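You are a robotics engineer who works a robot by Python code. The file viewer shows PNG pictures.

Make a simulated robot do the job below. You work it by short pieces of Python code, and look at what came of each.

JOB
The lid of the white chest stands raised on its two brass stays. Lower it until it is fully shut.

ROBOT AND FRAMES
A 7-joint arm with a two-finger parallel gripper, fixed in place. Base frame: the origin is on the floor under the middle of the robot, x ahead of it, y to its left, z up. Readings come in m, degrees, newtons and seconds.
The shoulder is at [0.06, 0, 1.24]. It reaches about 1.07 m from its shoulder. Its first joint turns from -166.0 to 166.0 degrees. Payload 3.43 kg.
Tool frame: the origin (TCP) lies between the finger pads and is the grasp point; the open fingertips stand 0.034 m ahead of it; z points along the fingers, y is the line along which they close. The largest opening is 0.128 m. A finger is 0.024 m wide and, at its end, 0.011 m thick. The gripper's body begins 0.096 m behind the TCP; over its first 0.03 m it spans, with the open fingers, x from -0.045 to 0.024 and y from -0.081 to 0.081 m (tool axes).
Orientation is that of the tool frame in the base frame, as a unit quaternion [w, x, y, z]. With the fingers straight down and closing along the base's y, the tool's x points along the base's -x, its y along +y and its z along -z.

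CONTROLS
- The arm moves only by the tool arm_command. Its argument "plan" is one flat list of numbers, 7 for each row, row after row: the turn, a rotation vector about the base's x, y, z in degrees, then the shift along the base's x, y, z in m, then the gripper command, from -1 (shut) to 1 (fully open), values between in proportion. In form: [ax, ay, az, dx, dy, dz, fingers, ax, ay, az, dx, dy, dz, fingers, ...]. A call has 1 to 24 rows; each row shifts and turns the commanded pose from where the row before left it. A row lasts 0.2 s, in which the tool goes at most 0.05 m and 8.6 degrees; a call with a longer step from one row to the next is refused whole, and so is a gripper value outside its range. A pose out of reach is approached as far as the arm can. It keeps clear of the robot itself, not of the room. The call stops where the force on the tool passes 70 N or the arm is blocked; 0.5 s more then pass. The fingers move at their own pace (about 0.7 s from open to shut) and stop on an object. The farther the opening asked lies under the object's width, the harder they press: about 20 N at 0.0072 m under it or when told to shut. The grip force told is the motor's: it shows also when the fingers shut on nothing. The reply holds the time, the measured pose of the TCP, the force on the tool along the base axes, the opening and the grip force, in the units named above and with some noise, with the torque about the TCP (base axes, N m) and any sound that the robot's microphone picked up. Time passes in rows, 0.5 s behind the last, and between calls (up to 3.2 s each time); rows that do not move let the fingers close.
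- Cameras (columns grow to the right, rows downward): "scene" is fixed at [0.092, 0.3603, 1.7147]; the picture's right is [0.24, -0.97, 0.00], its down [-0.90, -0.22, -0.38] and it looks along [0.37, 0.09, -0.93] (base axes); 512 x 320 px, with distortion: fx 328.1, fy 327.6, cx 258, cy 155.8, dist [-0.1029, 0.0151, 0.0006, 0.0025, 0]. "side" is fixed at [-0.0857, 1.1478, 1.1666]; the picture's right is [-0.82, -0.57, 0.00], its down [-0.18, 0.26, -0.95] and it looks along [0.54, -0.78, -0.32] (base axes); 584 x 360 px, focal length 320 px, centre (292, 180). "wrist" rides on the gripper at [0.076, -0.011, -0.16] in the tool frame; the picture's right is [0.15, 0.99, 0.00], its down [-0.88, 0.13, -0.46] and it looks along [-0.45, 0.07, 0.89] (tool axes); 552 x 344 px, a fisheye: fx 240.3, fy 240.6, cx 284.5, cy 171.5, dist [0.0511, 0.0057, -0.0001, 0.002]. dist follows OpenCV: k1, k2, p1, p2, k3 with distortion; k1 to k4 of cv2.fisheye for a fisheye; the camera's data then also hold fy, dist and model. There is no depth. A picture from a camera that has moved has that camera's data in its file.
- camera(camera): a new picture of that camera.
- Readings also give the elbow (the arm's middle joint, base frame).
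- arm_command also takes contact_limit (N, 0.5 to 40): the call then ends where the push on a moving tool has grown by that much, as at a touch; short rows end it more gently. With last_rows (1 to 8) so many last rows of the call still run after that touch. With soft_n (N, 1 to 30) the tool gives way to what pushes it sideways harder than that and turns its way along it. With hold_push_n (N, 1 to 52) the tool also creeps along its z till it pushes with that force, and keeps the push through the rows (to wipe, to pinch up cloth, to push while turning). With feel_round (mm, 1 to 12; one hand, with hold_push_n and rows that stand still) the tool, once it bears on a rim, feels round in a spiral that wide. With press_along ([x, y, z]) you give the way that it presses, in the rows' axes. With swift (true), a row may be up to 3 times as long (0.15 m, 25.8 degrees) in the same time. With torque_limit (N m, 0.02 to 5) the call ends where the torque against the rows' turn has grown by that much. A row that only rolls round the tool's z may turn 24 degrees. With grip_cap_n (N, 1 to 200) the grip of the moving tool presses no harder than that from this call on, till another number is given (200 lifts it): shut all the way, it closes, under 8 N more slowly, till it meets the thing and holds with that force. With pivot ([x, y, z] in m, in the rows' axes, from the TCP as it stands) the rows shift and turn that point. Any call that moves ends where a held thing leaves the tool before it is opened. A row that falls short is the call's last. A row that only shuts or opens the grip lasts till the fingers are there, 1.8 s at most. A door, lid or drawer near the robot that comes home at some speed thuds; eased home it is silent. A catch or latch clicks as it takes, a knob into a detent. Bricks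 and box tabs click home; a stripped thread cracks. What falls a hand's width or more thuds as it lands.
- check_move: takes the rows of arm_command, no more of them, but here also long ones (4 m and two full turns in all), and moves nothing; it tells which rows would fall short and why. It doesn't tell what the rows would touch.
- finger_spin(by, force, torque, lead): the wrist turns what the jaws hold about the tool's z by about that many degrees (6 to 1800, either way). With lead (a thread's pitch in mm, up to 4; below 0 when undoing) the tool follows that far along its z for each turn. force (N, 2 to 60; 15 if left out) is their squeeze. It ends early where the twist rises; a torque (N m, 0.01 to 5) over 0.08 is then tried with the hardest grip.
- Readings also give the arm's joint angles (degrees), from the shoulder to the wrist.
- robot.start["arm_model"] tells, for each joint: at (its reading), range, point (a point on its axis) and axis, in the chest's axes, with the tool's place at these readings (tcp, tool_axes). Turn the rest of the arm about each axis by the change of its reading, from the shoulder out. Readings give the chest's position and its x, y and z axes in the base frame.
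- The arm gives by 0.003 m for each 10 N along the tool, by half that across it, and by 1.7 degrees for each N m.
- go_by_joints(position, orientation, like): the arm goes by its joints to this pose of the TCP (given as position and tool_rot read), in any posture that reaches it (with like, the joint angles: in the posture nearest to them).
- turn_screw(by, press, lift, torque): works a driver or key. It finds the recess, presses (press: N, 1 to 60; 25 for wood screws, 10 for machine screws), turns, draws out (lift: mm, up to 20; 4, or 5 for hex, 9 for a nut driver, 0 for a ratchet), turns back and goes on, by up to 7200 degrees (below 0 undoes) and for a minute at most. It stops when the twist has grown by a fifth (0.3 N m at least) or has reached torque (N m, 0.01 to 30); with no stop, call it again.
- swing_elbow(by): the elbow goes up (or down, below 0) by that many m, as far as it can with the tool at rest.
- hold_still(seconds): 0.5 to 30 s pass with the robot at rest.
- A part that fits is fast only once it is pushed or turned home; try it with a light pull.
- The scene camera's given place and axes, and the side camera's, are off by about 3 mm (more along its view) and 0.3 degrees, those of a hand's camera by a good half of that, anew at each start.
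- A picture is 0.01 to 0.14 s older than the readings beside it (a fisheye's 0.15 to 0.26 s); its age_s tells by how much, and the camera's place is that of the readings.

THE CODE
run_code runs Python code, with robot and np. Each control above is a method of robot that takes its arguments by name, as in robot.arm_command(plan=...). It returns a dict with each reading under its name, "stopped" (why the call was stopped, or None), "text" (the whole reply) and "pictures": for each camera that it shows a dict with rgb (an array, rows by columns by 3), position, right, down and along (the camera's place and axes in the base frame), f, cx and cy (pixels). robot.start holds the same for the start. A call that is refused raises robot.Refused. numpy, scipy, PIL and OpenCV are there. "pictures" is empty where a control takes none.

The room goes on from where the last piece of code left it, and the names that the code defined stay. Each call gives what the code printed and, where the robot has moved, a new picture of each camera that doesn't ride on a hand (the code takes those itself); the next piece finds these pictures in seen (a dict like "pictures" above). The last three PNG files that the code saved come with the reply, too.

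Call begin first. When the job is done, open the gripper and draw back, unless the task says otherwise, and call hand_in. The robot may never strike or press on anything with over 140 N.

Request:
begin()

```text
The code runs in /workdir/runs/start0.
time_s: 0.0
position: [0.5959, 0.4893, 1.1506]
tool_rot: [-0.001, 0.0, 1.0, 0.0]
wrist_force: [0.1, 0.6, 0.6]
wrist_torque: [-0.01, 0.03, -0.03]
width: 0.128
gripper_force: 0.1
joint angles: [-12.6, 103.1, -87.4, 62.2, 100.5, -98.3, 75.9]
elbow: [0.4647, 0.132, 1.3404]
chest position: [0.0599, 0.0009, 1.2394]
chest axes: [[1.0, -0.0002, 0.0], [0.0002, 1.0, -0.0001], [0.0, 0.0001, 1.0]]
at 0 s; pictures: scene, side
```

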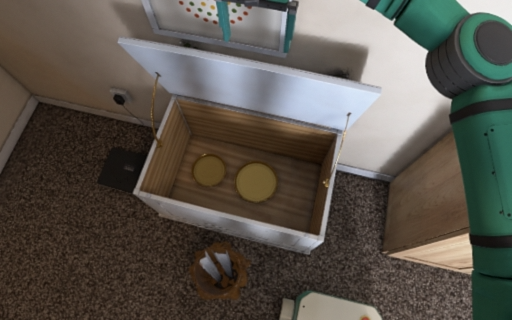

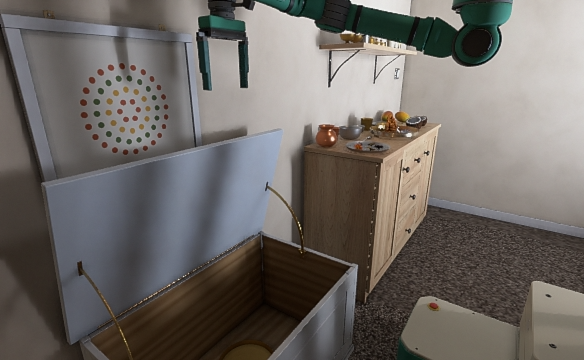

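```python
from PIL import Image
import cv2, os
print(robot.start.keys())
print(robot.start['arm_model'])
def save(p,name,s=3):
    im=Image.fromarray(p['rgb']); im=im.resize((im.width*s,im.height*s),Image.BICUBIC); im.save(name)
for k,p in robot.start['pictures'].items():
    print(k,{a:b for a,b in p.items() if a!='rgb'})
    save(p,k+'0.png')
r=robot.camera(camera='wrist')
p=r['pictures']['wrist']; print({a:b for a,b in p.items() if a!='rgb'}); save(p,'wrist0.png')
W0=p
```

```text
dict_keys(['stopped', 'text', 'time_s', 'position', 'tool_rot', 'wrist_force', 'wrist_torque', 'width', 'gripper_force', 'joint angles', 'elbow', 'chest position', 'chest axes', 'pictures', 'arm_model'])
{'at': [-12.57, 103.07, -87.44, 62.17, 100.46, -98.27, 75.89], 'range': [[-164.0, 164.0], [-84.0, 124.0], [-147.0, 147.0], [2.0, 147.0], [-164.0, 164.0], [-115.0, 115.0], [-172.0, 172.0]], 'point': [[0.0001, -0.0001, 0.1002], [0.0001, -0.0001, 0.0002], [0.124, 0.0275, 0.0296], [0.404, 0.1315, 0.1002], [0.4724, 0.239, 0.1253], [0.536, 0.4904, 0.163], [0.536, 0.4904, 0.093]], 'axis': [[0.0, 0.0001, -1.0], [0.2176, -0.976, -0.0001], [0.9508, 0.2119, 0.2261], [-0.2107, -0.0929, 0.9731], [0.2428, 0.9593, 0.1441], [0.9694, -0.2454, -0.0001], [0.0, 0.0004, -1.0]], 'slides': [False, False, False, False, False, False, False], 'tcp': [0.536, 0.4905, -0.088], 'tool_axes': [[-1.0, 0.0016, 0.0], [0.0016, 1.0, 0.0004], [0.0, 0.0004, -1.0]]}
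scene {'position': array([0.092 , 0.3603, 1.7147]), 'right': array([ 0.2402, -0.9707,  0.    ]), 'down': array([-0.8986, -0.2224, -0.3784]), 'along': array([ 0.3673,  0.0909, -0.9257]), 'f': 328.1, 'cx': 258.0, 'cy': 155.8, 'fy': 327.6, 'dist': array([-0.1029,  0.0151,  0.0006,  0.0025,  0.    ]), 'model': 'radial', 'age_s': 0.043}
wrist {'position': array([0.5188, 0.4792, 1.3109]), 'right': array([-0.1454,  0.9894,  0.001 ]), 'down': array([0.8805, 0.129 , 0.4561]), 'along': array([ 0.4511,  0.0673, -0.89  ]), 'f': 240.3, 'cx': 284.5, 'cy': 171.5, 'fy': 240.6, 'dist': array([ 0.0511,  0.0057, -0.0001,  0.002 ]), 'model': 'fisheye', 'age_s': 0.182}
side {'position': array([-0.0857,  1.1478,  1.1666]), 'right': array([-0.8193, -0.5733,  0.    ]), 'down': array([-0.1845,  0.2636, -0.9468]), 'along': array([ 0.5428, -0.7758, -0.3217]), 'f': 320.2, 'cx': 292.0, 'cy': 180.0, 'age_s': 0.029}
{'position': array([0.5188, 0.4792, 1.3109]), 'right': array([-0.1454,  0.9894,  0.001 ]), 'down': array([0.8805, 0.129 , 0.4561]), 'along': array([ 0.4511,  0.0673, -0.89  ]), 'f': 240.3, 'cx': 284.5, 'cy': 171.5, 'fy': 240.6, 'dist': array([ 0.0511,  0.0057, -0.0001,  0.002 ]), 'model': 'fisheye', 'age_s': 0.182}
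at 0 s; pictures: scene0.png, side0.png, wrist0.png
```

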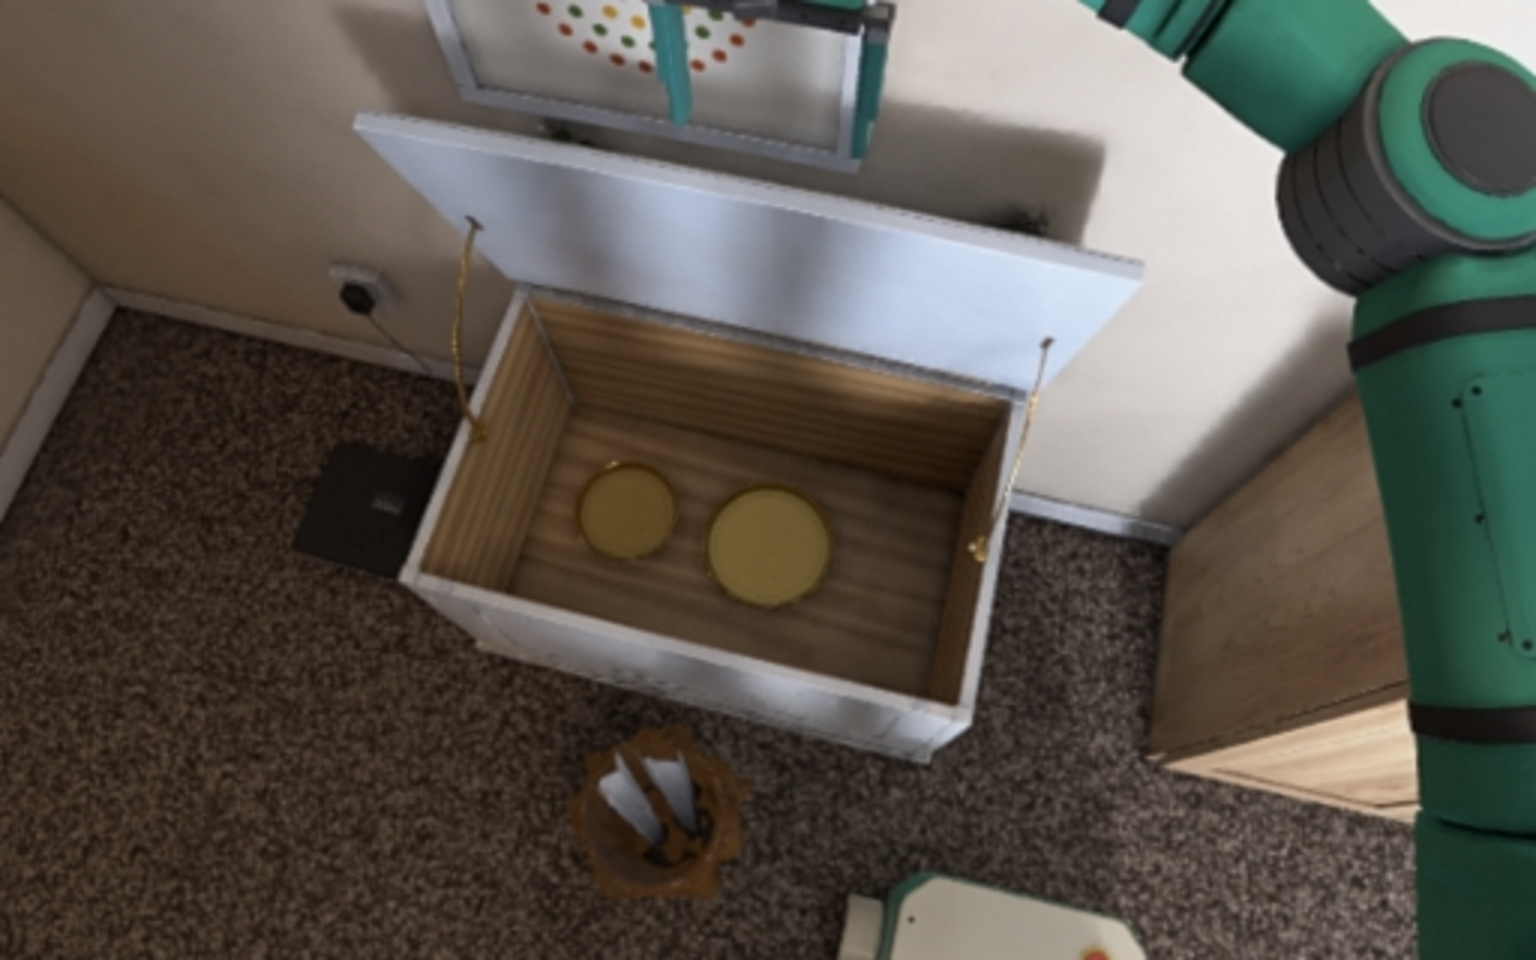

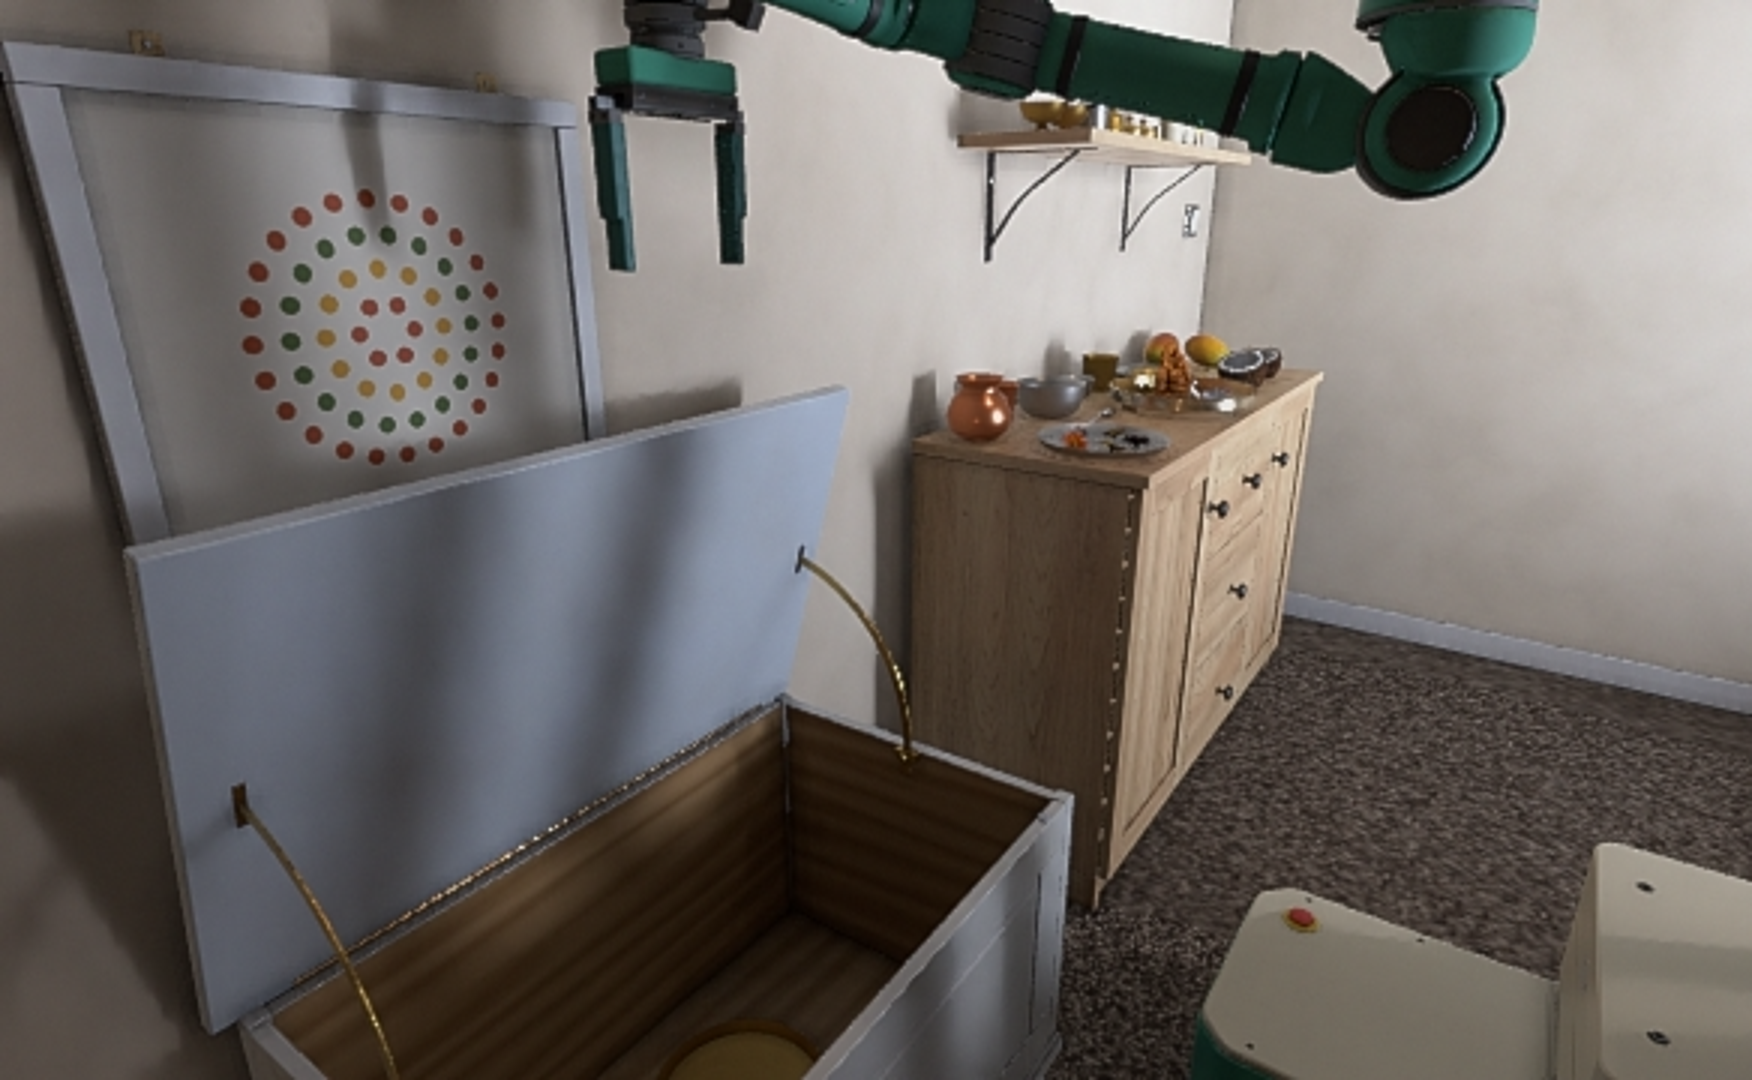

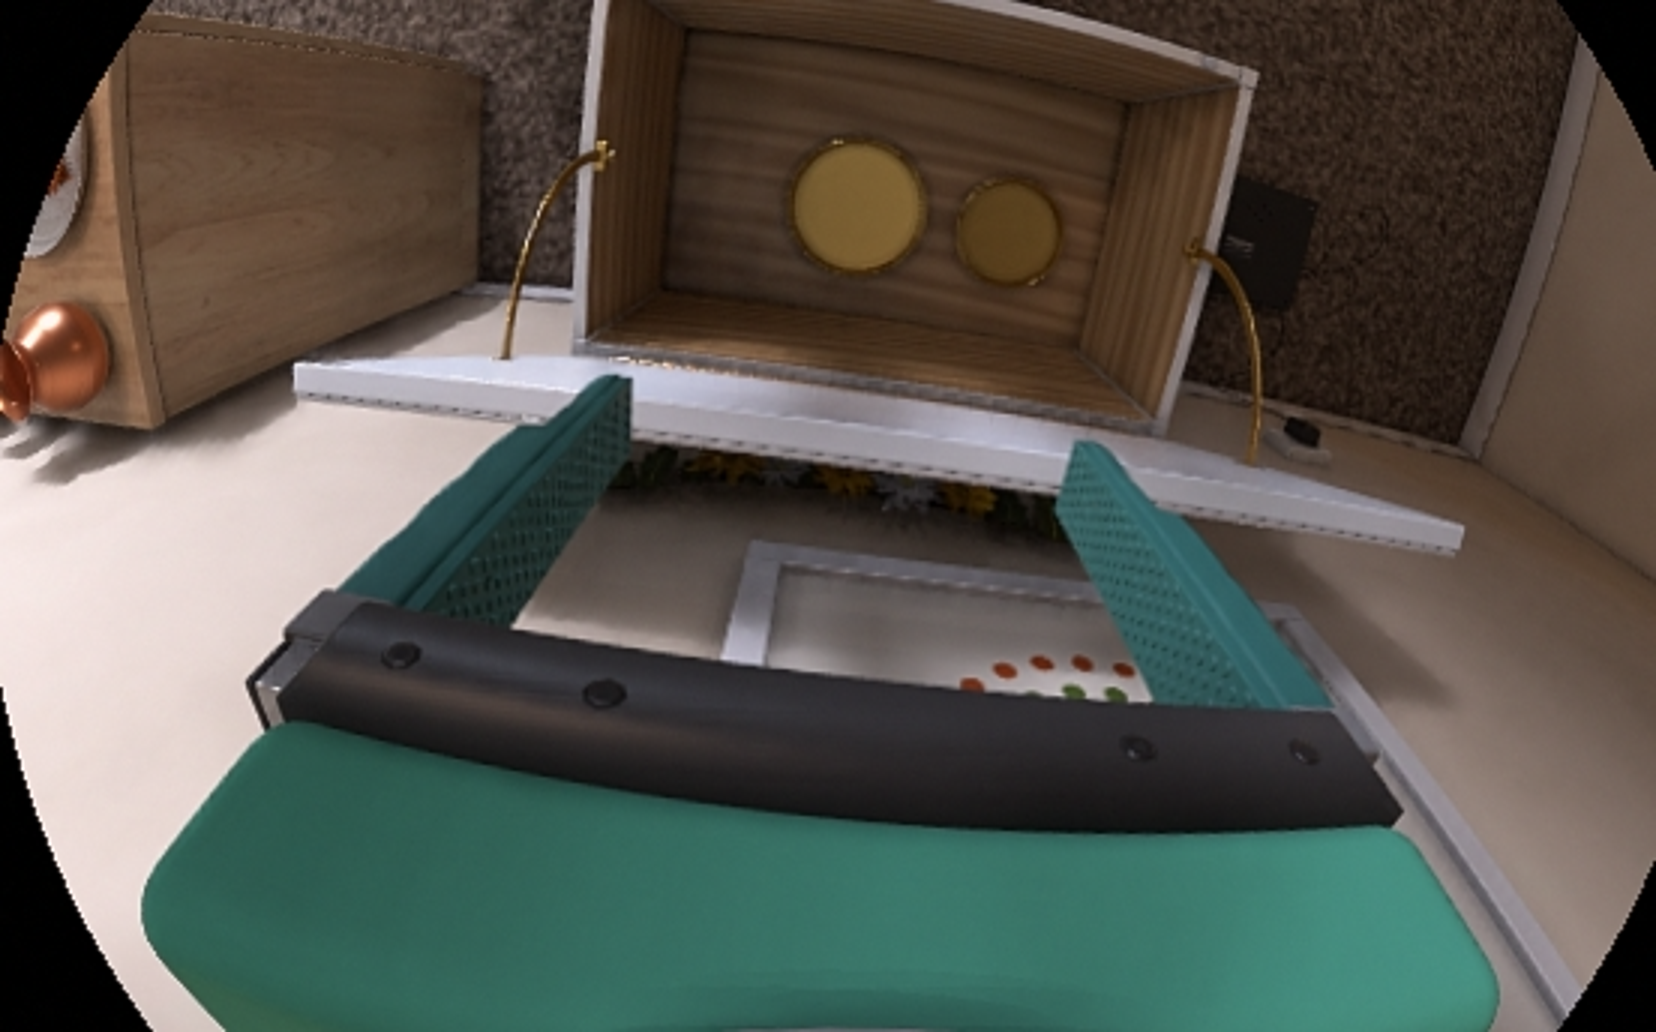

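```python
from scipy.spatial.transform import Rotation as R
np.set_printoptions(precision=4,suppress=True)
def KK(p): return np.array([[p['f'],0,p['cx']],[0,p.get('fy',p['f']),p['cy']],[0,0,1.]])
def ray(p,uv,s=3):
    u=(np.array(uv,float)+.5)/s-.5
    m=p.get('model')
    if m=='fisheye': n=cv2.fisheye.undistortPoints(u.reshape(1,1,2),KK(p),np.array(p['dist']))[0,0]
    elif m=='radial': n=cv2.undistortPointsIter(u.reshape(1,1,2),KK(p),np.array(p['dist']),None,None,(3,100,1e-9))[0,0]
    else: n=(u-[p['cx'],p['cy']])/p['f']
    d=n[0]*p['right']+n[1]*p['down']+p['along']; return np.array(p['position']),d/np.linalg.norm(d)
def proj(p,X,s=3):
    X=np.atleast_2d(X)-p['position']; C=np.stack([X@p['right'],X@p['down'],X@p['along']],1)
    m=p.get('model')
    if m=='fisheye': u=cv2.fisheye.projectPoints(C.reshape(-1,1,3),np.zeros(3),np.zeros(3),KK(p),np.array(p['dist']))[0][:,0]
    else: u=cv2.projectPoints(C,np.zeros(3),np.zeros(3),KK(p),np.array(p.get('dist',np.zeros(5))))[0][:,0]
    return (u+.5)*s-.5
def tri(*rs):
    A=np.zeros((3,3));b=np.zeros(3)
    for o,d in rs: M=np.eye(3)-np.outer(d,d);A+=M;b+=M@o
    X=np.linalg.solve(A,b); return X,np.array([np.linalg.norm(np.cross(X-o,d)) for o,d in rs])
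S0=robot.start['pictures']['scene'];D0=robot.start['pictures']['side']
pts={'Lin':[(355,127),(137,560),(1464,527)],'Lout':[(360,113),(125,548),(1458,553)],
'Rin':[(1141,279),(849,390),(295,364)],'Rout':[(1144,263),(838,385),(296,397)],
'FL':[(400,580),None,(1257,73)],'FR':[(970,722),(1073,795),None],
'BR':[(1027,402),(785,697),(573,350)],'BL':[(517,288),(240,1022),(1168,432)],
'stayL':[(473,223),(240,805),(1253,463)],'stayR':[(1047,343),(801,560),(505,358)],
'guideR':[(978,548),(906,755),(603,155)],'guideL':[(478,432),None,(1195,250)],
'lidbotL':[(508,280),(212,1033),None]}
P={}
for k,v in pts.items():
    P[k],e=tri(*[ray(p,u) for p,u in zip([S0,D0,W0],v) if u]); print(k,P[k],e)
```

```text
Lin [0.6514 0.9394 0.9522] [0.0041 0.0011 0.0043]
Lout [0.6685 0.9396 0.9567] [0.0024 0.001  0.0028]
Rin [0.6525 0.1549 0.9534] [0.0053 0.0012 0.0049]
Rout [0.6708 0.1546 0.9569] [0.0035 0.0002 0.0036]
FL [0.3061 0.916  0.4917] [0.0021 0.0021]
FR [0.307  0.1662 0.4841] [0.0028 0.0028]
BR [0.7674 0.1656 0.4775] [0.0033 0.0029 0.0023]
BL [0.763  0.9214 0.4873] [0.0042 0.0013 0.0037]
stayL [0.7096 0.8993 0.7211] [0.0052 0.0014 0.0042]
stayR [0.7117 0.1903 0.7183] [0.0043 0.0011 0.0036]
guideR [0.5333 0.1951 0.4773] [0.0035 0.0015 0.0027]
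guideL [0.5299 0.8875 0.4945] [0.0024 0.0024]
lidbotL [0.7803 0.9406 0.48  ] [0.0012 0.0012]
at 0 s; pictures: none, as the robot has not moved
```

```python
print('frameR',tri(ray(S0,(860,170)),ray(W0,(750,541))))
print('frameL',tri(ray(S0,(463,97)),ray(W0,(1297,607))))
print('estop',tri(ray(S0,(1097,958)),ray(D0,(1300,917))))
print('basecorner',tri(ray(S0,(912,919)),ray(D0,(1250,1046))))
def onz(r,z): o,d=r; return o+d*(z-o[2])/d[2]
for z in (0,.15,.3,.45): print('bucket',z,[onz(ray(S0,u),z) for u in [(660,728),(570,810),(748,790),(660,897)]])
print('sideboard',onz(ray(S0,(1150,760)),0), tri(ray(D0,(915,440)),ray(W0,(160,427))))
print('chest foot',onz(ray(S0,(928,763)),0),onz(ray(S0,(478,648)),0))
M=robot.start['arm_model']; C0=np.array(robot.start['chest position'])
ax=np.array(M['axis']);ax/=np.linalg.norm(ax,axis=1)[:,None];pt=np.array(M['point']);at=np.array(M['at']);rg=np.array(M['range'])
def fk(q,all=False):
    Rm=np.eye(3);t=np.zeros(3);js=[]
    for i in range(7):
        js.append(Rm@pt[i]+t+C0)
        Ri=R.from_rotvec(ax[i]*np.radians(q[i]-at[i])).as_matrix(); ti=pt[i]-Ri@pt[i]
        t=Rm@ti+t;Rm=Rm@Ri
    p=Rm@np.array(M['tcp'])+t+C0; T=Rm@np.array(M['tool_axes']).T
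    return (p,T,js) if all else (p,T)
print(fk(at,True))
from scipy.optimize import least_squares
def ik(p,T,q0):
    def f(q):
        a,B=fk(q); return np.r_[(a-p)*10,R.from_matrix(B@T.T).as_rotvec(),(q-q0)*2e-5]
    s=least_squares(f,np.clip(q0,rg[:,0]+1.01,rg[:,1]-1.01),bounds=(rg[:,0]+1,rg[:,1]-1),x_scale=50,max_nfev=100)
    return s.x,np.linalg.norm(s.fun[:3])/10,np.degrees(np.linalg.norm(s.fun[3:6]))
H=np.array([0.775,0,0.485])
def ud(th): t=np.radians(th); return np.array([-np.cos(t),0,np.sin(t)]),np.array([np.sin(t),0,np.cos(t)])
def Tgrip(ph,sg):
    u,n=ud(ph); z=-u;y=sg*n;return np.stack([np.cross(y,z),y,z],1)
for sg in (1,-1):
  for y in (0.3,0.4,0.5):
    q=at.copy();print('sg',sg,'y',y)
    for th in (75,60,45,30,15,0):
        u,n=ud(th);p=H+u*0.5+n*0.01+[0,y,0]
        q,e,a=ik(p,Tgrip(th,sg),q);print(th,np.round(q),round(e,3),round(a,1))
```

```text
frameR (array([0.7671, 0.4402, 0.8865]), array([0.0049, 0.0049]))
frameL (array([0.7728, 0.8877, 0.8783]), array([0.0042, 0.0042]))
estop (array([ 0.0677, -0.1077,  0.2262]), array([0.0044, 0.0044]))
basecorner (array([0.0633, 0.1554, 0.2205]), array([0.0016, 0.0016]))
bucket 0 [array([0.2582, 0.6046, 0.    ]), array([0.0894, 0.7138, 0.    ]), array([0.1954, 0.433 , 0.    ]), array([-0.0048,  0.5299,  0.    ])]
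bucket 0.15 [array([0.2436, 0.5833, 0.15  ]), array([0.0896, 0.6829, 0.15  ]), array([0.1863, 0.4266, 0.15  ]), array([0.0036, 0.5151, 0.15  ])]
bucket 0.3 [array([0.2291, 0.5619, 0.3   ]), array([0.0899, 0.652 , 0.3   ]), array([0.1773, 0.4202, 0.3   ]), array([0.0121, 0.5002, 0.3   ])]
bucket 0.45 [array([0.2146, 0.5405, 0.45  ]), array([0.0901, 0.6211, 0.45  ]), array([0.1682, 0.4139, 0.45  ]), array([0.0206, 0.4854, 0.45  ])]
sideboard [ 0.4023 -0.2231  0.    ] (array([ 0.7742, -0.1836,  0.8057]), array([0.0055, 0.0055]))
chest foot [0.3109 0.1482 0.    ] [0.311 0.958 0.   ]
(array([0.5959, 0.4914, 1.1514]), array([[-1.    ,  0.0016,  0.    ],
       [ 0.0016,  1.    ,  0.0004],
       [ 0.    ,  0.0004, -1.    ]]), [array([0.06  , 0.0008, 1.3396]), array([0.06  , 0.0008, 1.2396]), array([0.1839, 0.0284, 1.269 ]), array([0.4639, 0.1324, 1.3396]), array([0.5323, 0.2399, 1.3647]), array([0.5959, 0.4913, 1.4024]), array([0.5959, 0.4913, 1.3324])])
sg 1 y 0.3
75 [ 15.  84. -88.  96.  70. -90. 170.] 0.0 0.0
60 [  17.   54.  -80.  123.   29. -114.  171.] 0.001 1.4
45 [  26.   27. -100.  131.  -19. -114.  158.] 0.0 0.0
30 [  54.   21. -144.  120.  -49. -100.  171.] 0.0 0.0
15 [  47.   14. -146.   96.  -56. -103.  171.] 0.011 22.0
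0 [  47.    7. -146.   70.  -60.  -91.  171.] 0.017 42.5
sg 1 y 0.4
75 [  2.  84. -86.  84.  69. -91. 171.] 0.0 0.0
60 [   1.   53.  -72.  111.   25. -114.  171.] 0.001 1.9
45 [  -4.   25.  -75.  118.  -22. -114.  158.] 0.0 0.0
30 [  13.   14. -105.  108.  -48. -102.  171.] 0.0 0.0
15 [  7. -24. -67.  89. -90. -59. 171.] 0.004 11.6
0 [ 12. -20. -69.  72. -90. -52. 171.] 0.012 36.3
sg 1 y 0.5
75 [-12.  90. -93.  67.  76. -84. 170.] 0.0 0.0
60 [ -16.   55.  -64.   95.   21. -113.  171.] 0.0 0.0
45 [ -22.   36.  -68.  103.  -13. -114.  170.] 0.0 0.0
30 [-41.  15. -51.  93. -49. -99. 171.] 0.0 0.0
15 [-145.   23.   83.   76.  -90.  -62.  171.] 0.005 13.9
0 [-138.   21.   79.   60.  -90.  -52.  171.] 0.015 38.7
sg -1 y 0.3
75 [ 15.  95. -99.  96.  79. -78.  -6.] 0.0 0.0
60 [  14.   91. -106.  122.   54.  -87.   23.] 0.0 0.0
45 [   2.   81. -121.  131.   30. -107.   45.] 0.0 0.0
30 [ -28.   78. -144.  120.   35. -114.   81.] 0.0 0.0
15 [ -42.   62. -146.   95.   41. -114.   86.] 0.004 9.3
0 [ -68.   34. -144.   37.   37. -109.   80.] 0.0 0.0
sg -1 y 0.4
75 [   1.   96. -101.   84.   82.  -78.   -6.] 0.0 0.0
60 [   0.   93. -107.  110.   59.  -85.   25.] 0.0 0.0
45 [ -12.   85. -118.  118.   40. -102.   48.] 0.0 0.0
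30 [ -30.   73. -132.  108.   32. -114.   65.] 0.0 0.0
15 [ -51.   60. -142.   80.   37. -114.   78.] 0.0 0.0
0 [ -86.   31. -126.   11.   33.  -93.   65.] 0.003 4.3
sg -1 y 0.5
75 [ -13.   94. -101.   67.   84.  -79.   -9.] 0.0 0.0
60 [ -13.   94. -107.   95.   63.  -83.   23.] 0.0 0.0
45 [ -24.   87. -117.  103.   47.  -96.   46.] 0.0 0.0
30 [ -39.   74. -127.   93.   36. -107.   59.] 0.0 0.0
15 [ -57.   57. -131.   63.   31. -109.   63.] 0.0 0.0
0 [ -86.   37. -125.   11.   31.  -83.   59.] 0.01 14.5
at 0 s; pictures: none, as the robot has not moved
```

```python
last=robot.start
def Q(r): w,x,y,z=r['tool_rot']; return R.from_quat([x,y,z,w]).as_matrix()
def gw(w): return float(np.clip(w/0.128*2-1,-1,1))
def rows_to(p,T,g,p0=None,T0=None,step=0.03,astep=6):
    p0=np.array(last['position']) if p0 is None else p0; T0=Q(last) if T0 is None else T0
    rv=np.degrees(R.from_matrix(T@T0.T).as_rotvec()); d=np.array(p)-p0
    n=int(max(1,np.ceil(np.linalg.norm(d)/step),np.ceil(np.linalg.norm(rv)/astep)))
    return [list(rv/n)+list(d/n)+[g] for _ in range(n)]
def show(r):
    print('t',r['time_s'],'p',r['position'],'F',r['wrist_force'],'M',r['wrist_torque'],'w',r['width'],'gf',r['gripper_force'],'q',r['joint angles'],'stop',r['stopped'])
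def run(rows,quiet=False,**k):
    global last
    for i in range(0,len(rows),24):
        last=robot.arm_command(plan=[float(x) for r in rows[i:i+24] for x in r],**k)
        if last['stopped']: break
    if not quiet: print(last['text'])
    return last
def chk(rows): print(robot.check_move(plan=[float(x) for r in rows for x in r])['text'])
def wr(name,s=3):
    p=robot.camera(camera='wrist')['pictures']['wrist']; save(p,name,s); return p
E0=np.array([0.661,0.42,0.955])
u,n=ud(75.5)
rows=rows_to(E0+u*0.11,Tgrip(75.5,-1),gw(0.07))
chk(rows)
run(rows+[[0]*6+[gw(0.07)]]*2)
W1=wr('w1.png')
```

```text
every row is in reach
time_s: 3.9
position: [0.6326, 0.4236, 1.0621]
tool_rot: [0.092, -0.701, 0.702, -0.09]
wrist_force: [-0.1, 0.3, 0.3]
mean force: [0.23, 0.01, -0.25]
wrist_torque: [-0.03, 0.01, 0.02]
width: 0.0707
gripper_force: 0.0
joint angles: [-0.4, 99.1, -92.3, 83.8, 84.8, -87.2, -5.4]
elbow: [0.4891, 0.0442, 1.3105]
joints allow a turn about the tool's z of: [180.0, -160.0]
chest position: [0.0599, 0.0009, 1.2394]
chest axes: [[1.0, -0.0002, 0.0], [0.0002, 1.0, -0.0001], [0.0, 0.0001, 1.0]]
at 4 s; pictures: scene, side, w1.png
```

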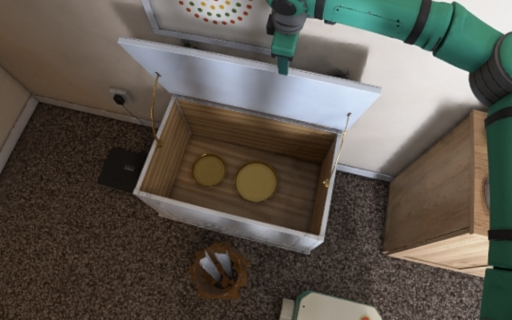

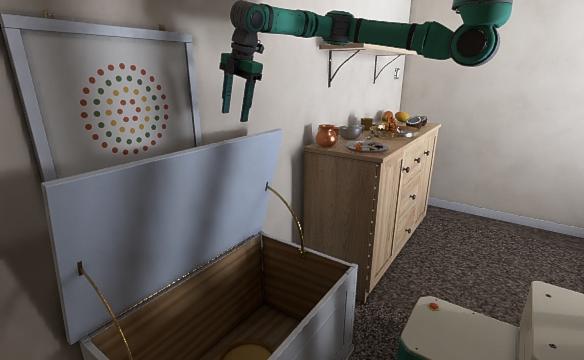

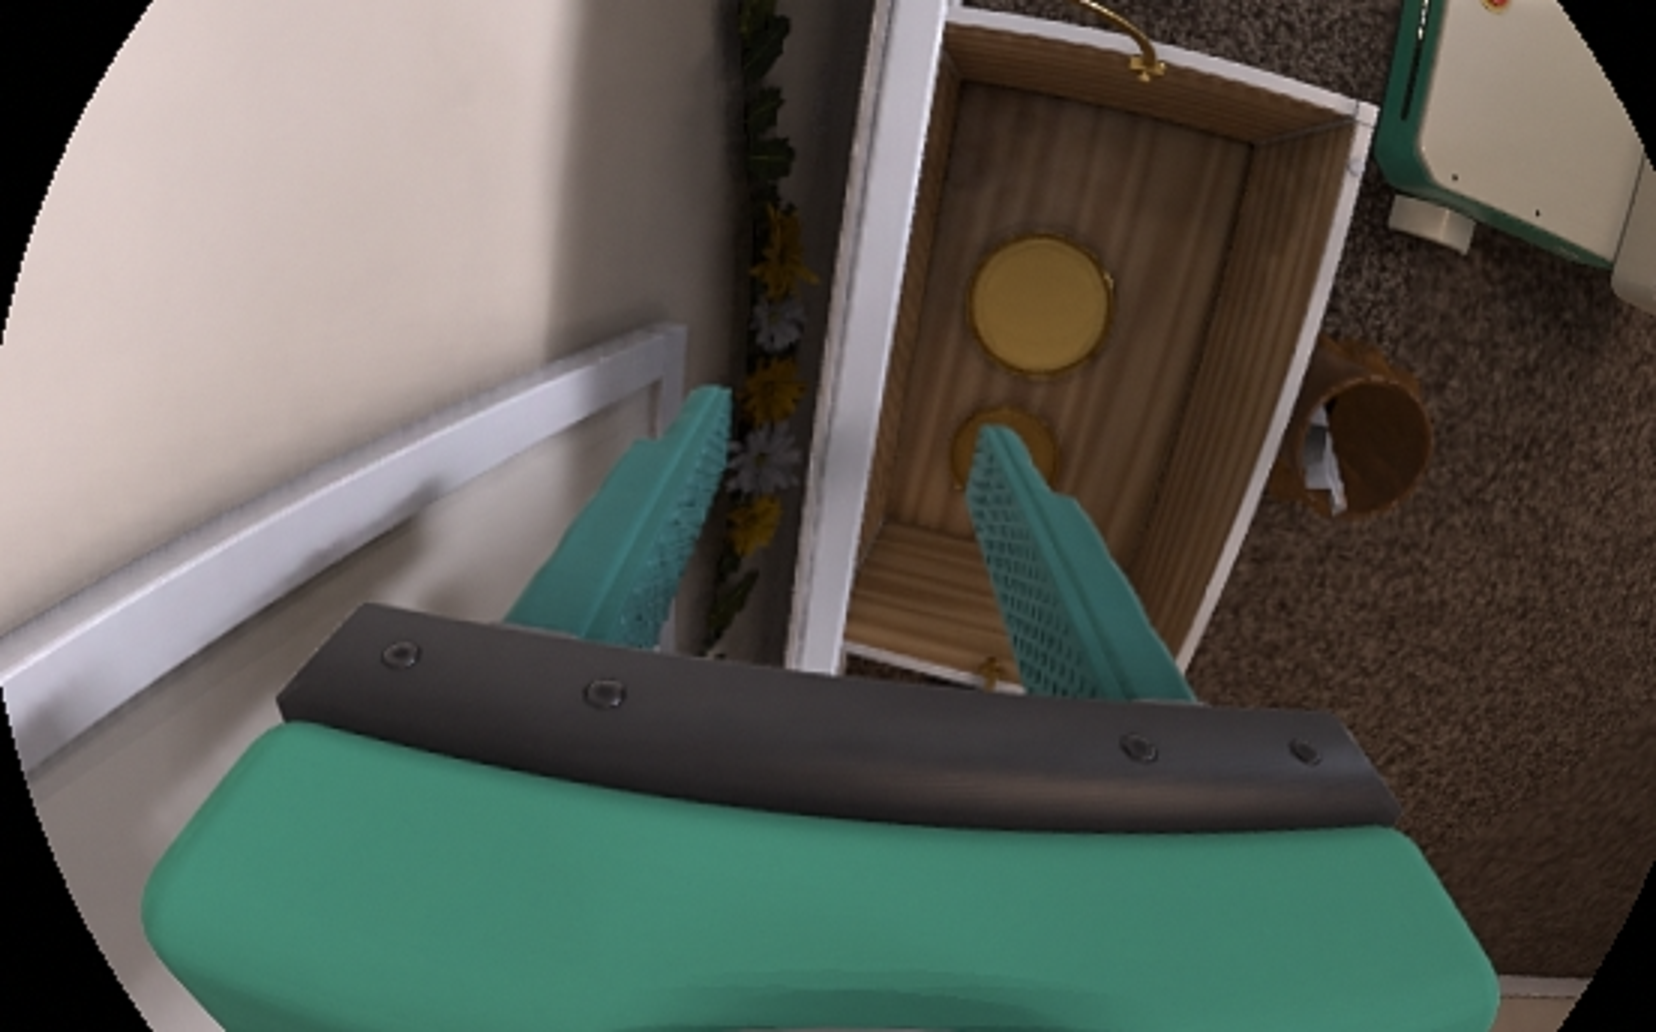

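```python
for uv in [(913,200),(851,200),(868,480),(808,480),(838,670),(787,665)]: print(uv,onz(ray(W1,uv),0.954))
print('FR',tri(ray(W1,(1379,107)),ray(S0,(970,722)),ray(D0,(1073,795))))
print('guideR',tri(ray(W1,(1148,68)),ray(W0,(603,155)),ray(D0,(906,755))))
print('frame',tri(ray(W1,(685,325)),ray(W0,(750,541))))
rows=rows_to(E0+u*0.004,Tgrip(75.5,-1),gw(0.07),step=0.01)
run(rows,contact_limit=5)
W2=wr('w2.png')
```

```text
(913, 200) [0.6497 0.3538 0.954 ]
(851, 200) [0.6723 0.3574 0.954 ]
(868, 480) [0.6491 0.4649 0.954 ]
(808, 480) [0.6741 0.4713 0.954 ]
(838, 670) [0.6481 0.5642 0.954 ]
(787, 665) [0.6732 0.5701 0.954 ]
FR (array([0.3063, 0.1678, 0.4855]), array([0.0013, 0.0031, 0.0027]))
guideR (array([0.5321, 0.1949, 0.476 ]), array([0.0007, 0.0015, 0.001 ]))
frame (array([0.7821, 0.4417, 0.8561]), array([0.0011, 0.0011]))
time_s: 8.6
position: [0.6603, 0.419, 0.9593]
tool_rot: [-0.088, 0.702, -0.702, 0.088]
wrist_force: [0.6, -0.5, -0.1]
wrist_torque: [0.03, -0.01, -0.01]
width: 0.0707
gripper_force: 0.2
joint angles: [-1.1, 91.7, -97.6, 79.4, 78.8, -80.7, -7.7]
elbow: [0.4925, 0.0494, 1.2507]
joints allow a turn about the tool's z of: [200.0, -160.0]
chest position: [0.0601, 0.0009, 1.2394]
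chest axes: [[1.0, 0.0004, 0.0], [-0.0004, 1.0, -0.0001], [0.0, 0.0001, 1.0]]
at 9 s; pictures: scene, side, w2.png
```

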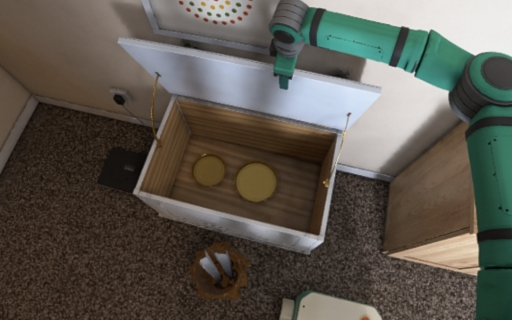

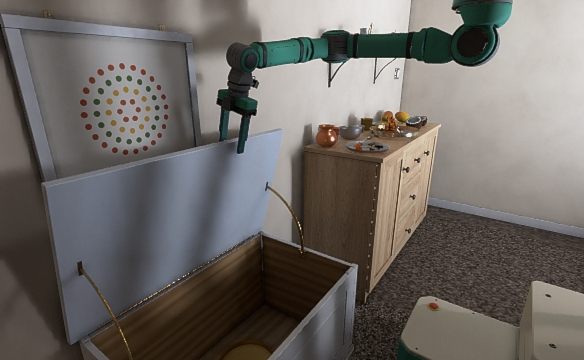

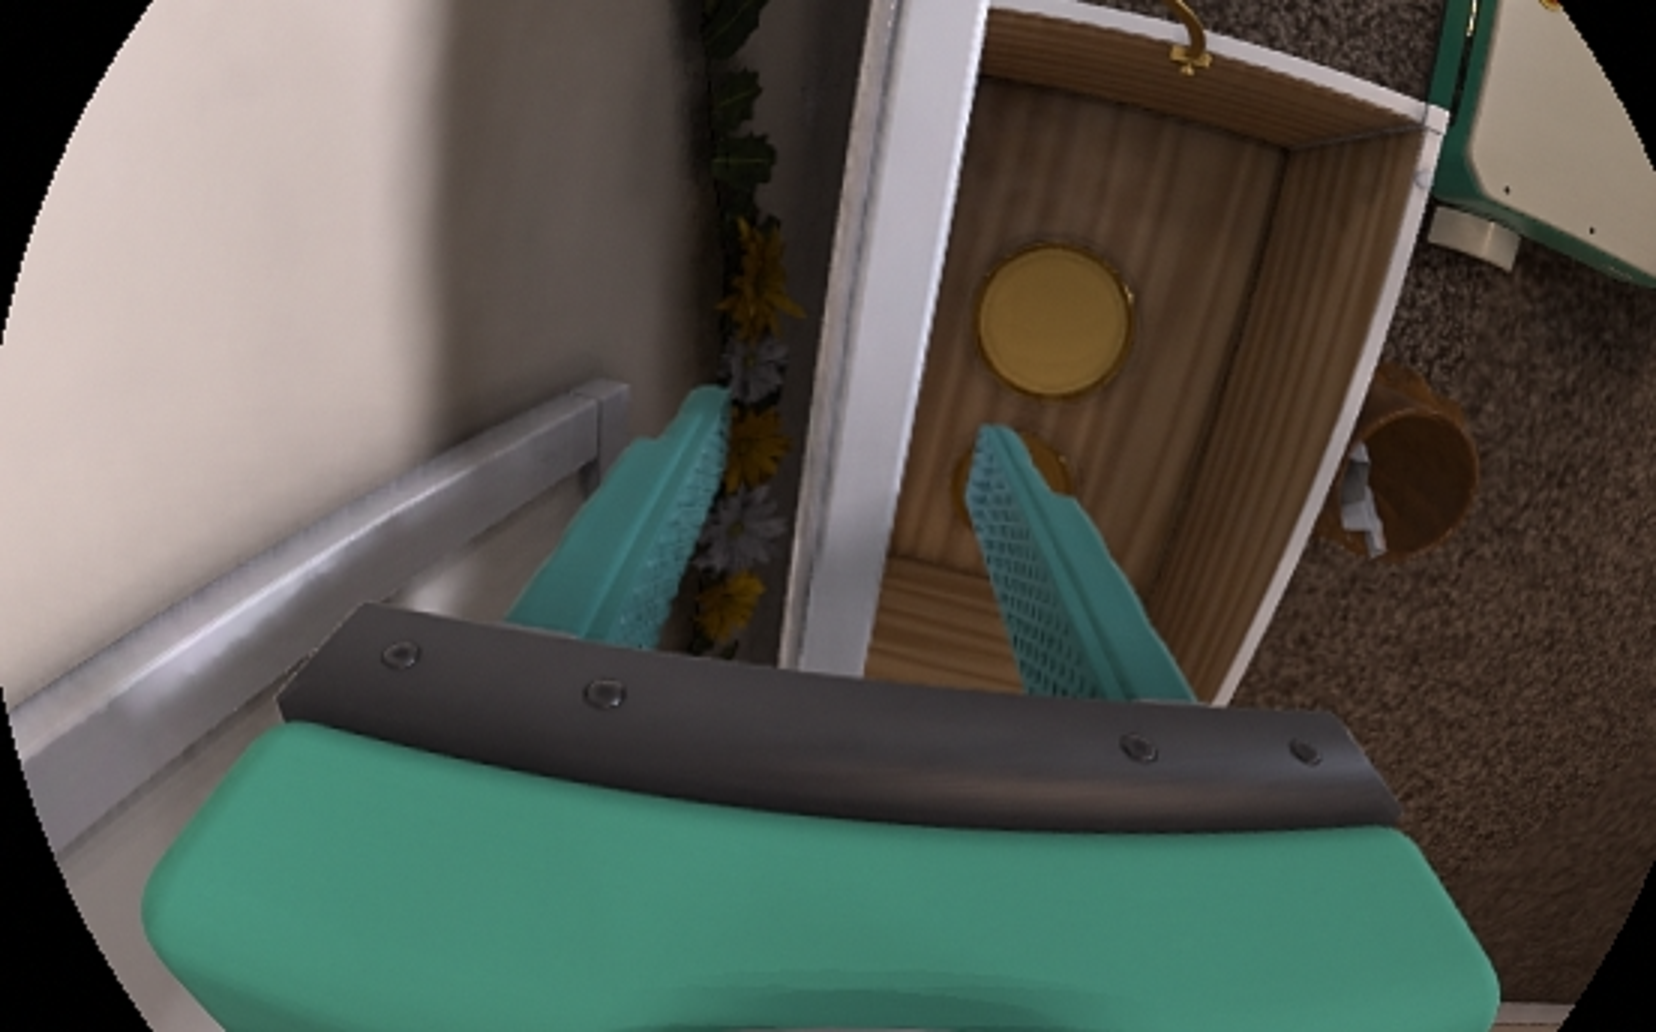

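```python
G=gw(0.032)
run([[0]*6+[G]]*4,quiet=True);show(last)
def arc(dth,N,g,turn=1.0,p0=None):
    # lower by dth degrees about the hinge (rotation about -y)
    p=np.array(last['position']) if p0 is None else p0; rows=[]
    Rr=R.from_rotvec([0,-np.radians(dth/N),0])
    for i in range(N):
        q=H+Rr.apply(p-H); rows.append([0,-dth/N*turn,0]+list(q-p)+[g]); p=q
    return rows
def pol(r):
    d=np.array(r['position'])-H; th=np.degrees(np.arctan2(d[2],-d[0])); u,n=ud(th); F=np.array(r['wrist_force'])
    print('t %.1f th %.2f r %.4f Fn %.1f Fu %.1f Fy %.1f'%(r['time_s'],th,np.hypot(d[0],d[2]),F@n,F@u,F[1]),'M',r['wrist_torque'],'w',r['width'],'gf',r['gripper_force'],r['stopped'], [l for l in r['text'].split('\n') if 'sound' in l or 'heard' in l])
pol(last)
for i in range(4):
    run(arc(1.0,2,G),quiet=True,contact_limit=20);pol(last)
    if last['stopped']:break
print(last['text'])
W3=wr('w3.png',2)
```

```text
t 9.8 p [0.6603, 0.4188, 0.9591] F [0.1, -0.4, 0.6] M [0.03, 0.0, 0.01] w 0.0314 gf 0.1 q [-1.2, 91.7, -97.6, 79.4, 78.8, -80.7, -7.7] stop None
t 9.8 th 76.40 r 0.4878 Fn 0.2 Fu 0.6 Fy -0.4 M [0.03, 0.0, 0.01] w 0.0314 gf 0.1 None []
t 10.7 th 75.59 r 0.4884 Fn 1.6 Fu -0.6 Fy -0.3 M [0.02, 0.07, 0.01] w 0.032 gf 1.0 None []
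t 11.5 th 74.33 r 0.4891 Fn 3.4 Fu 0.8 Fy 0.2 M [-0.01, -0.04, 0.06] w 0.0323 gf 1.5 None []
t 12.4 th 73.44 r 0.4878 Fn 2.5 Fu -0.4 Fy -0.5 M [0.02, -0.04, 0.04] w 0.0323 gf 1.6 None []
t 13.2 th 72.38 r 0.4883 Fn 2.2 Fu 0.6 Fy 0.2 M [-0.02, -0.01, 0.02] w 0.0321 gf 1.3 None []
time_s: 13.2
position: [0.6272, 0.4185, 0.9504]
tool_rot: [0.114, -0.698, 0.698, -0.112]
wrist_force: [1.9, 0.2, 1.2]
wrist_torque: [-0.02, -0.01, 0.02]
width: 0.0321
gripper_force: 1.3
joint angles: [0.1, 92.4, -99.7, 88.5, 74.1, -80.1, 1.2]
elbow: [0.4982, 0.037, 1.2524]
joints allow a turn about the tool's z of: [200.0, -170.0]
chest position: [0.0599, 0.0009, 1.2394]
chest axes: [[1.0, 0.0001, 0.0], [-0.0001, 1.0, 0.0], [0.0, 0.0, 1.0]]
at 13 s; pictures: scene, side, w3.png
```

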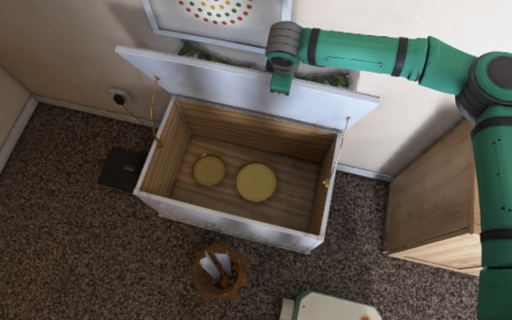

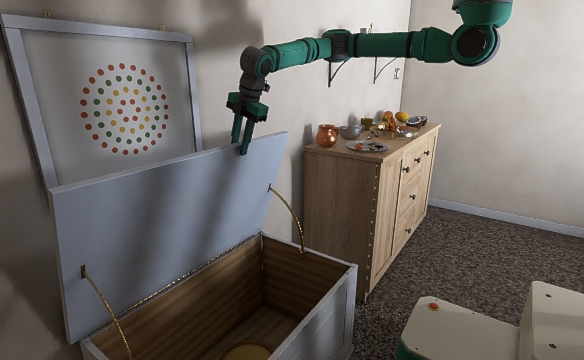

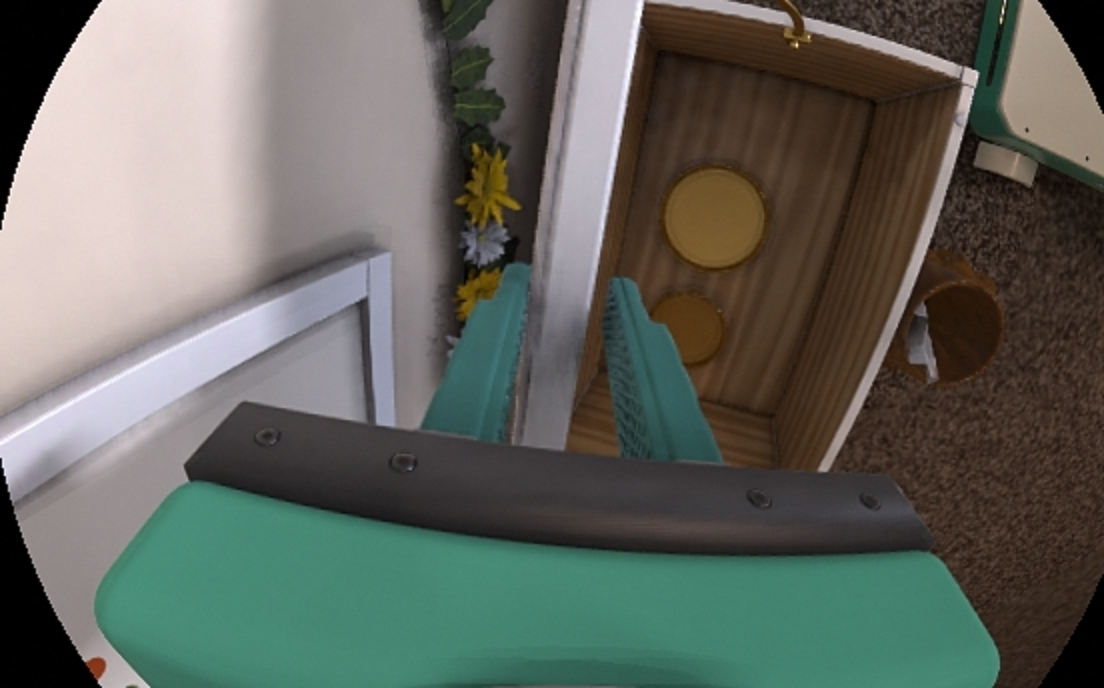

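```python
for i in range(7):
    run(arc(3.0,3,G)+[[0]*6+[G]]*2,quiet=True,contact_limit=20);pol(last)
    if last['stopped']:break
print(last['text'])
W4=wr('w4.png',2)
```

```text
t 14.8 th 69.48 r 0.4873 Fn 0.9 Fu 0.8 Fy 0.2 M [-0.03, -0.06, -0.02] w 0.0319 gf 0.7 None []
t 16.6 th 66.46 r 0.4879 Fn 0.6 Fu 0.5 Fy -0.3 M [0.01, -0.04, -0.02] w 0.0313 gf 0.0 None []
t 18.2 th 63.24 r 0.4872 Fn -2.6 Fu -0.8 Fy -0.4 M [-0.03, 0.02, 0.05] w 0.0319 gf 1.6 None []
t 19.8 th 60.40 r 0.4872 Fn -2.4 Fu -0.7 Fy -0.2 M [0.04, 0.0, -0.02] w 0.0321 gf 1.2 None []
t 21.4 th 57.36 r 0.4881 Fn -2.6 Fu -0.2 Fy -1.0 M [-0.01, 0.03, 0.01] w 0.0324 gf 1.2 None []
t 23.0 th 54.28 r 0.4875 Fn -5.1 Fu 1.0 Fy -0.5 M [0.03, 0.0, 0.0] w 0.0326 gf 2.4 None []
t 24.6 th 50.99 r 0.4875 Fn -5.5 Fu 1.3 Fy 0.5 M [0.05, 0.02, -0.06] w 0.0329 gf 2.0 None []
time_s: 24.6
position: [0.4681, 0.4199, 0.8638]
tool_rot: [-0.236, 0.667, -0.666, 0.238]
wrist_force: [-5.1, 0.5, -2.4]
mean force: [-4.31, 1.25, -2.75]
wrist_torque: [0.05, 0.02, -0.06]
width: 0.0329
gripper_force: 2.0
joint angles: [-9.2, 88.0, -114.5, 113.1, 46.8, -93.1, 40.2]
elbow: [0.4814, 0.1063, 1.2075]
joints allow a turn about the tool's z of: [170.0, -230.0]
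chest position: [0.0598, 0.001, 1.2394]
chest axes: [[1.0, 0.0001, 0.0001], [-0.0001, 1.0, -0.0001], [-0.0001, 0.0001, 1.0]]
at 25 s; pictures: scene, side, w4.png
```

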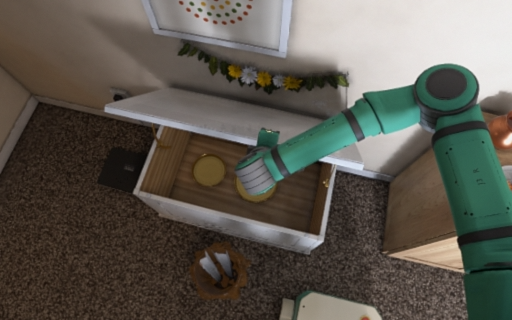

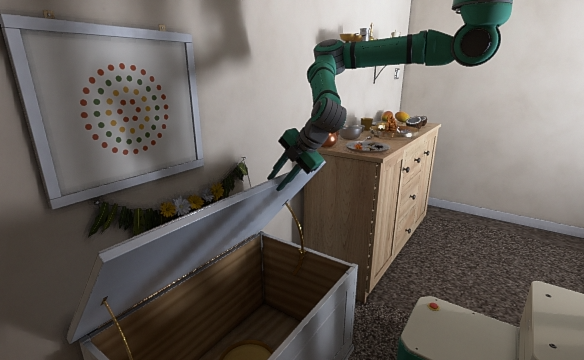

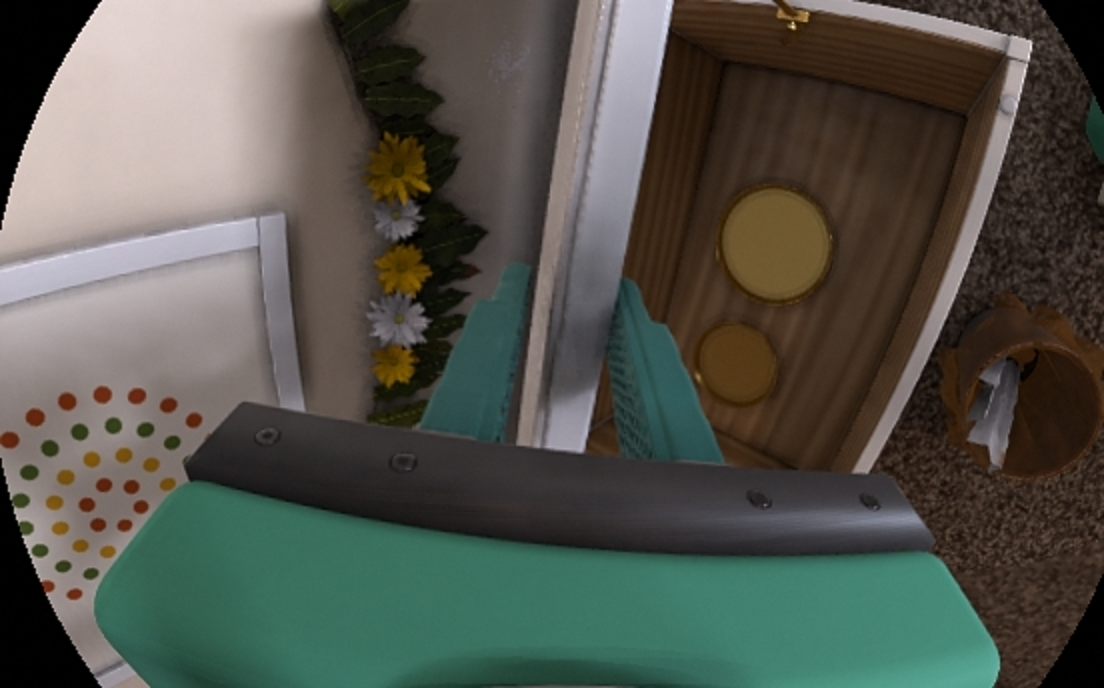

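```python
SN4={k:v for k,v in seen.items()}
chk(arc(15,15,G))
for i in range(3):
    run(arc(5.0,5,G)+[[0]*6+[G]]*3,quiet=True,contact_limit=15);pol(last)
    if last['stopped']:break
print(last['text'])
L5=last
W5=wr('w5.png',3)
S5=robot.camera(camera='scene')['pictures']['scene'];D5=robot.camera(camera='side')['pictures']['side']
save(S5,'s5.png');save(D5,'d5.png')
```

```text
every row is in reach
t 27.1 th 46.13 r 0.4883 Fn -6.9 Fu 0.2 Fy 1.3 M [0.1, 0.02, -0.07] w 0.0331 gf 3.4 None []
t 29.6 th 41.01 r 0.4877 Fn -8.3 Fu 0.6 Fy -0.4 M [0.02, 0.05, 0.02] w 0.0335 gf 3.8 None []
t 32.1 th 35.96 r 0.4874 Fn -9.4 Fu -1.7 Fy 2.5 M [0.08, 0.02, -0.03] w 0.034 gf 4.3 None []
time_s: 32.1
position: [0.3805, 0.4187, 0.7712]
tool_rot: [-0.321, 0.63, -0.63, 0.321]
wrist_force: [-4.1, 2.5, -8.6]
mean force: [-3.84, 1.5, -8.79]
wrist_torque: [0.08, 0.02, -0.03]
width: 0.034
gripper_force: 4.3
joint angles: [-23.6, 76.3, -126.2, 109.6, 32.6, -108.4, 57.3]
elbow: [0.4307, 0.1966, 1.1166]
joints allow a turn about the tool's z of: [130.0, -250.0]
chest position: [0.0599, 0.0011, 1.2394]
chest axes: [[1.0, 0.0001, 0.0001], [-0.0001, 1.0, -0.0002], [-0.0001, 0.0002, 1.0]]
at 32 s; pictures: scene, side, w5.png, s5.png, d5.png
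```

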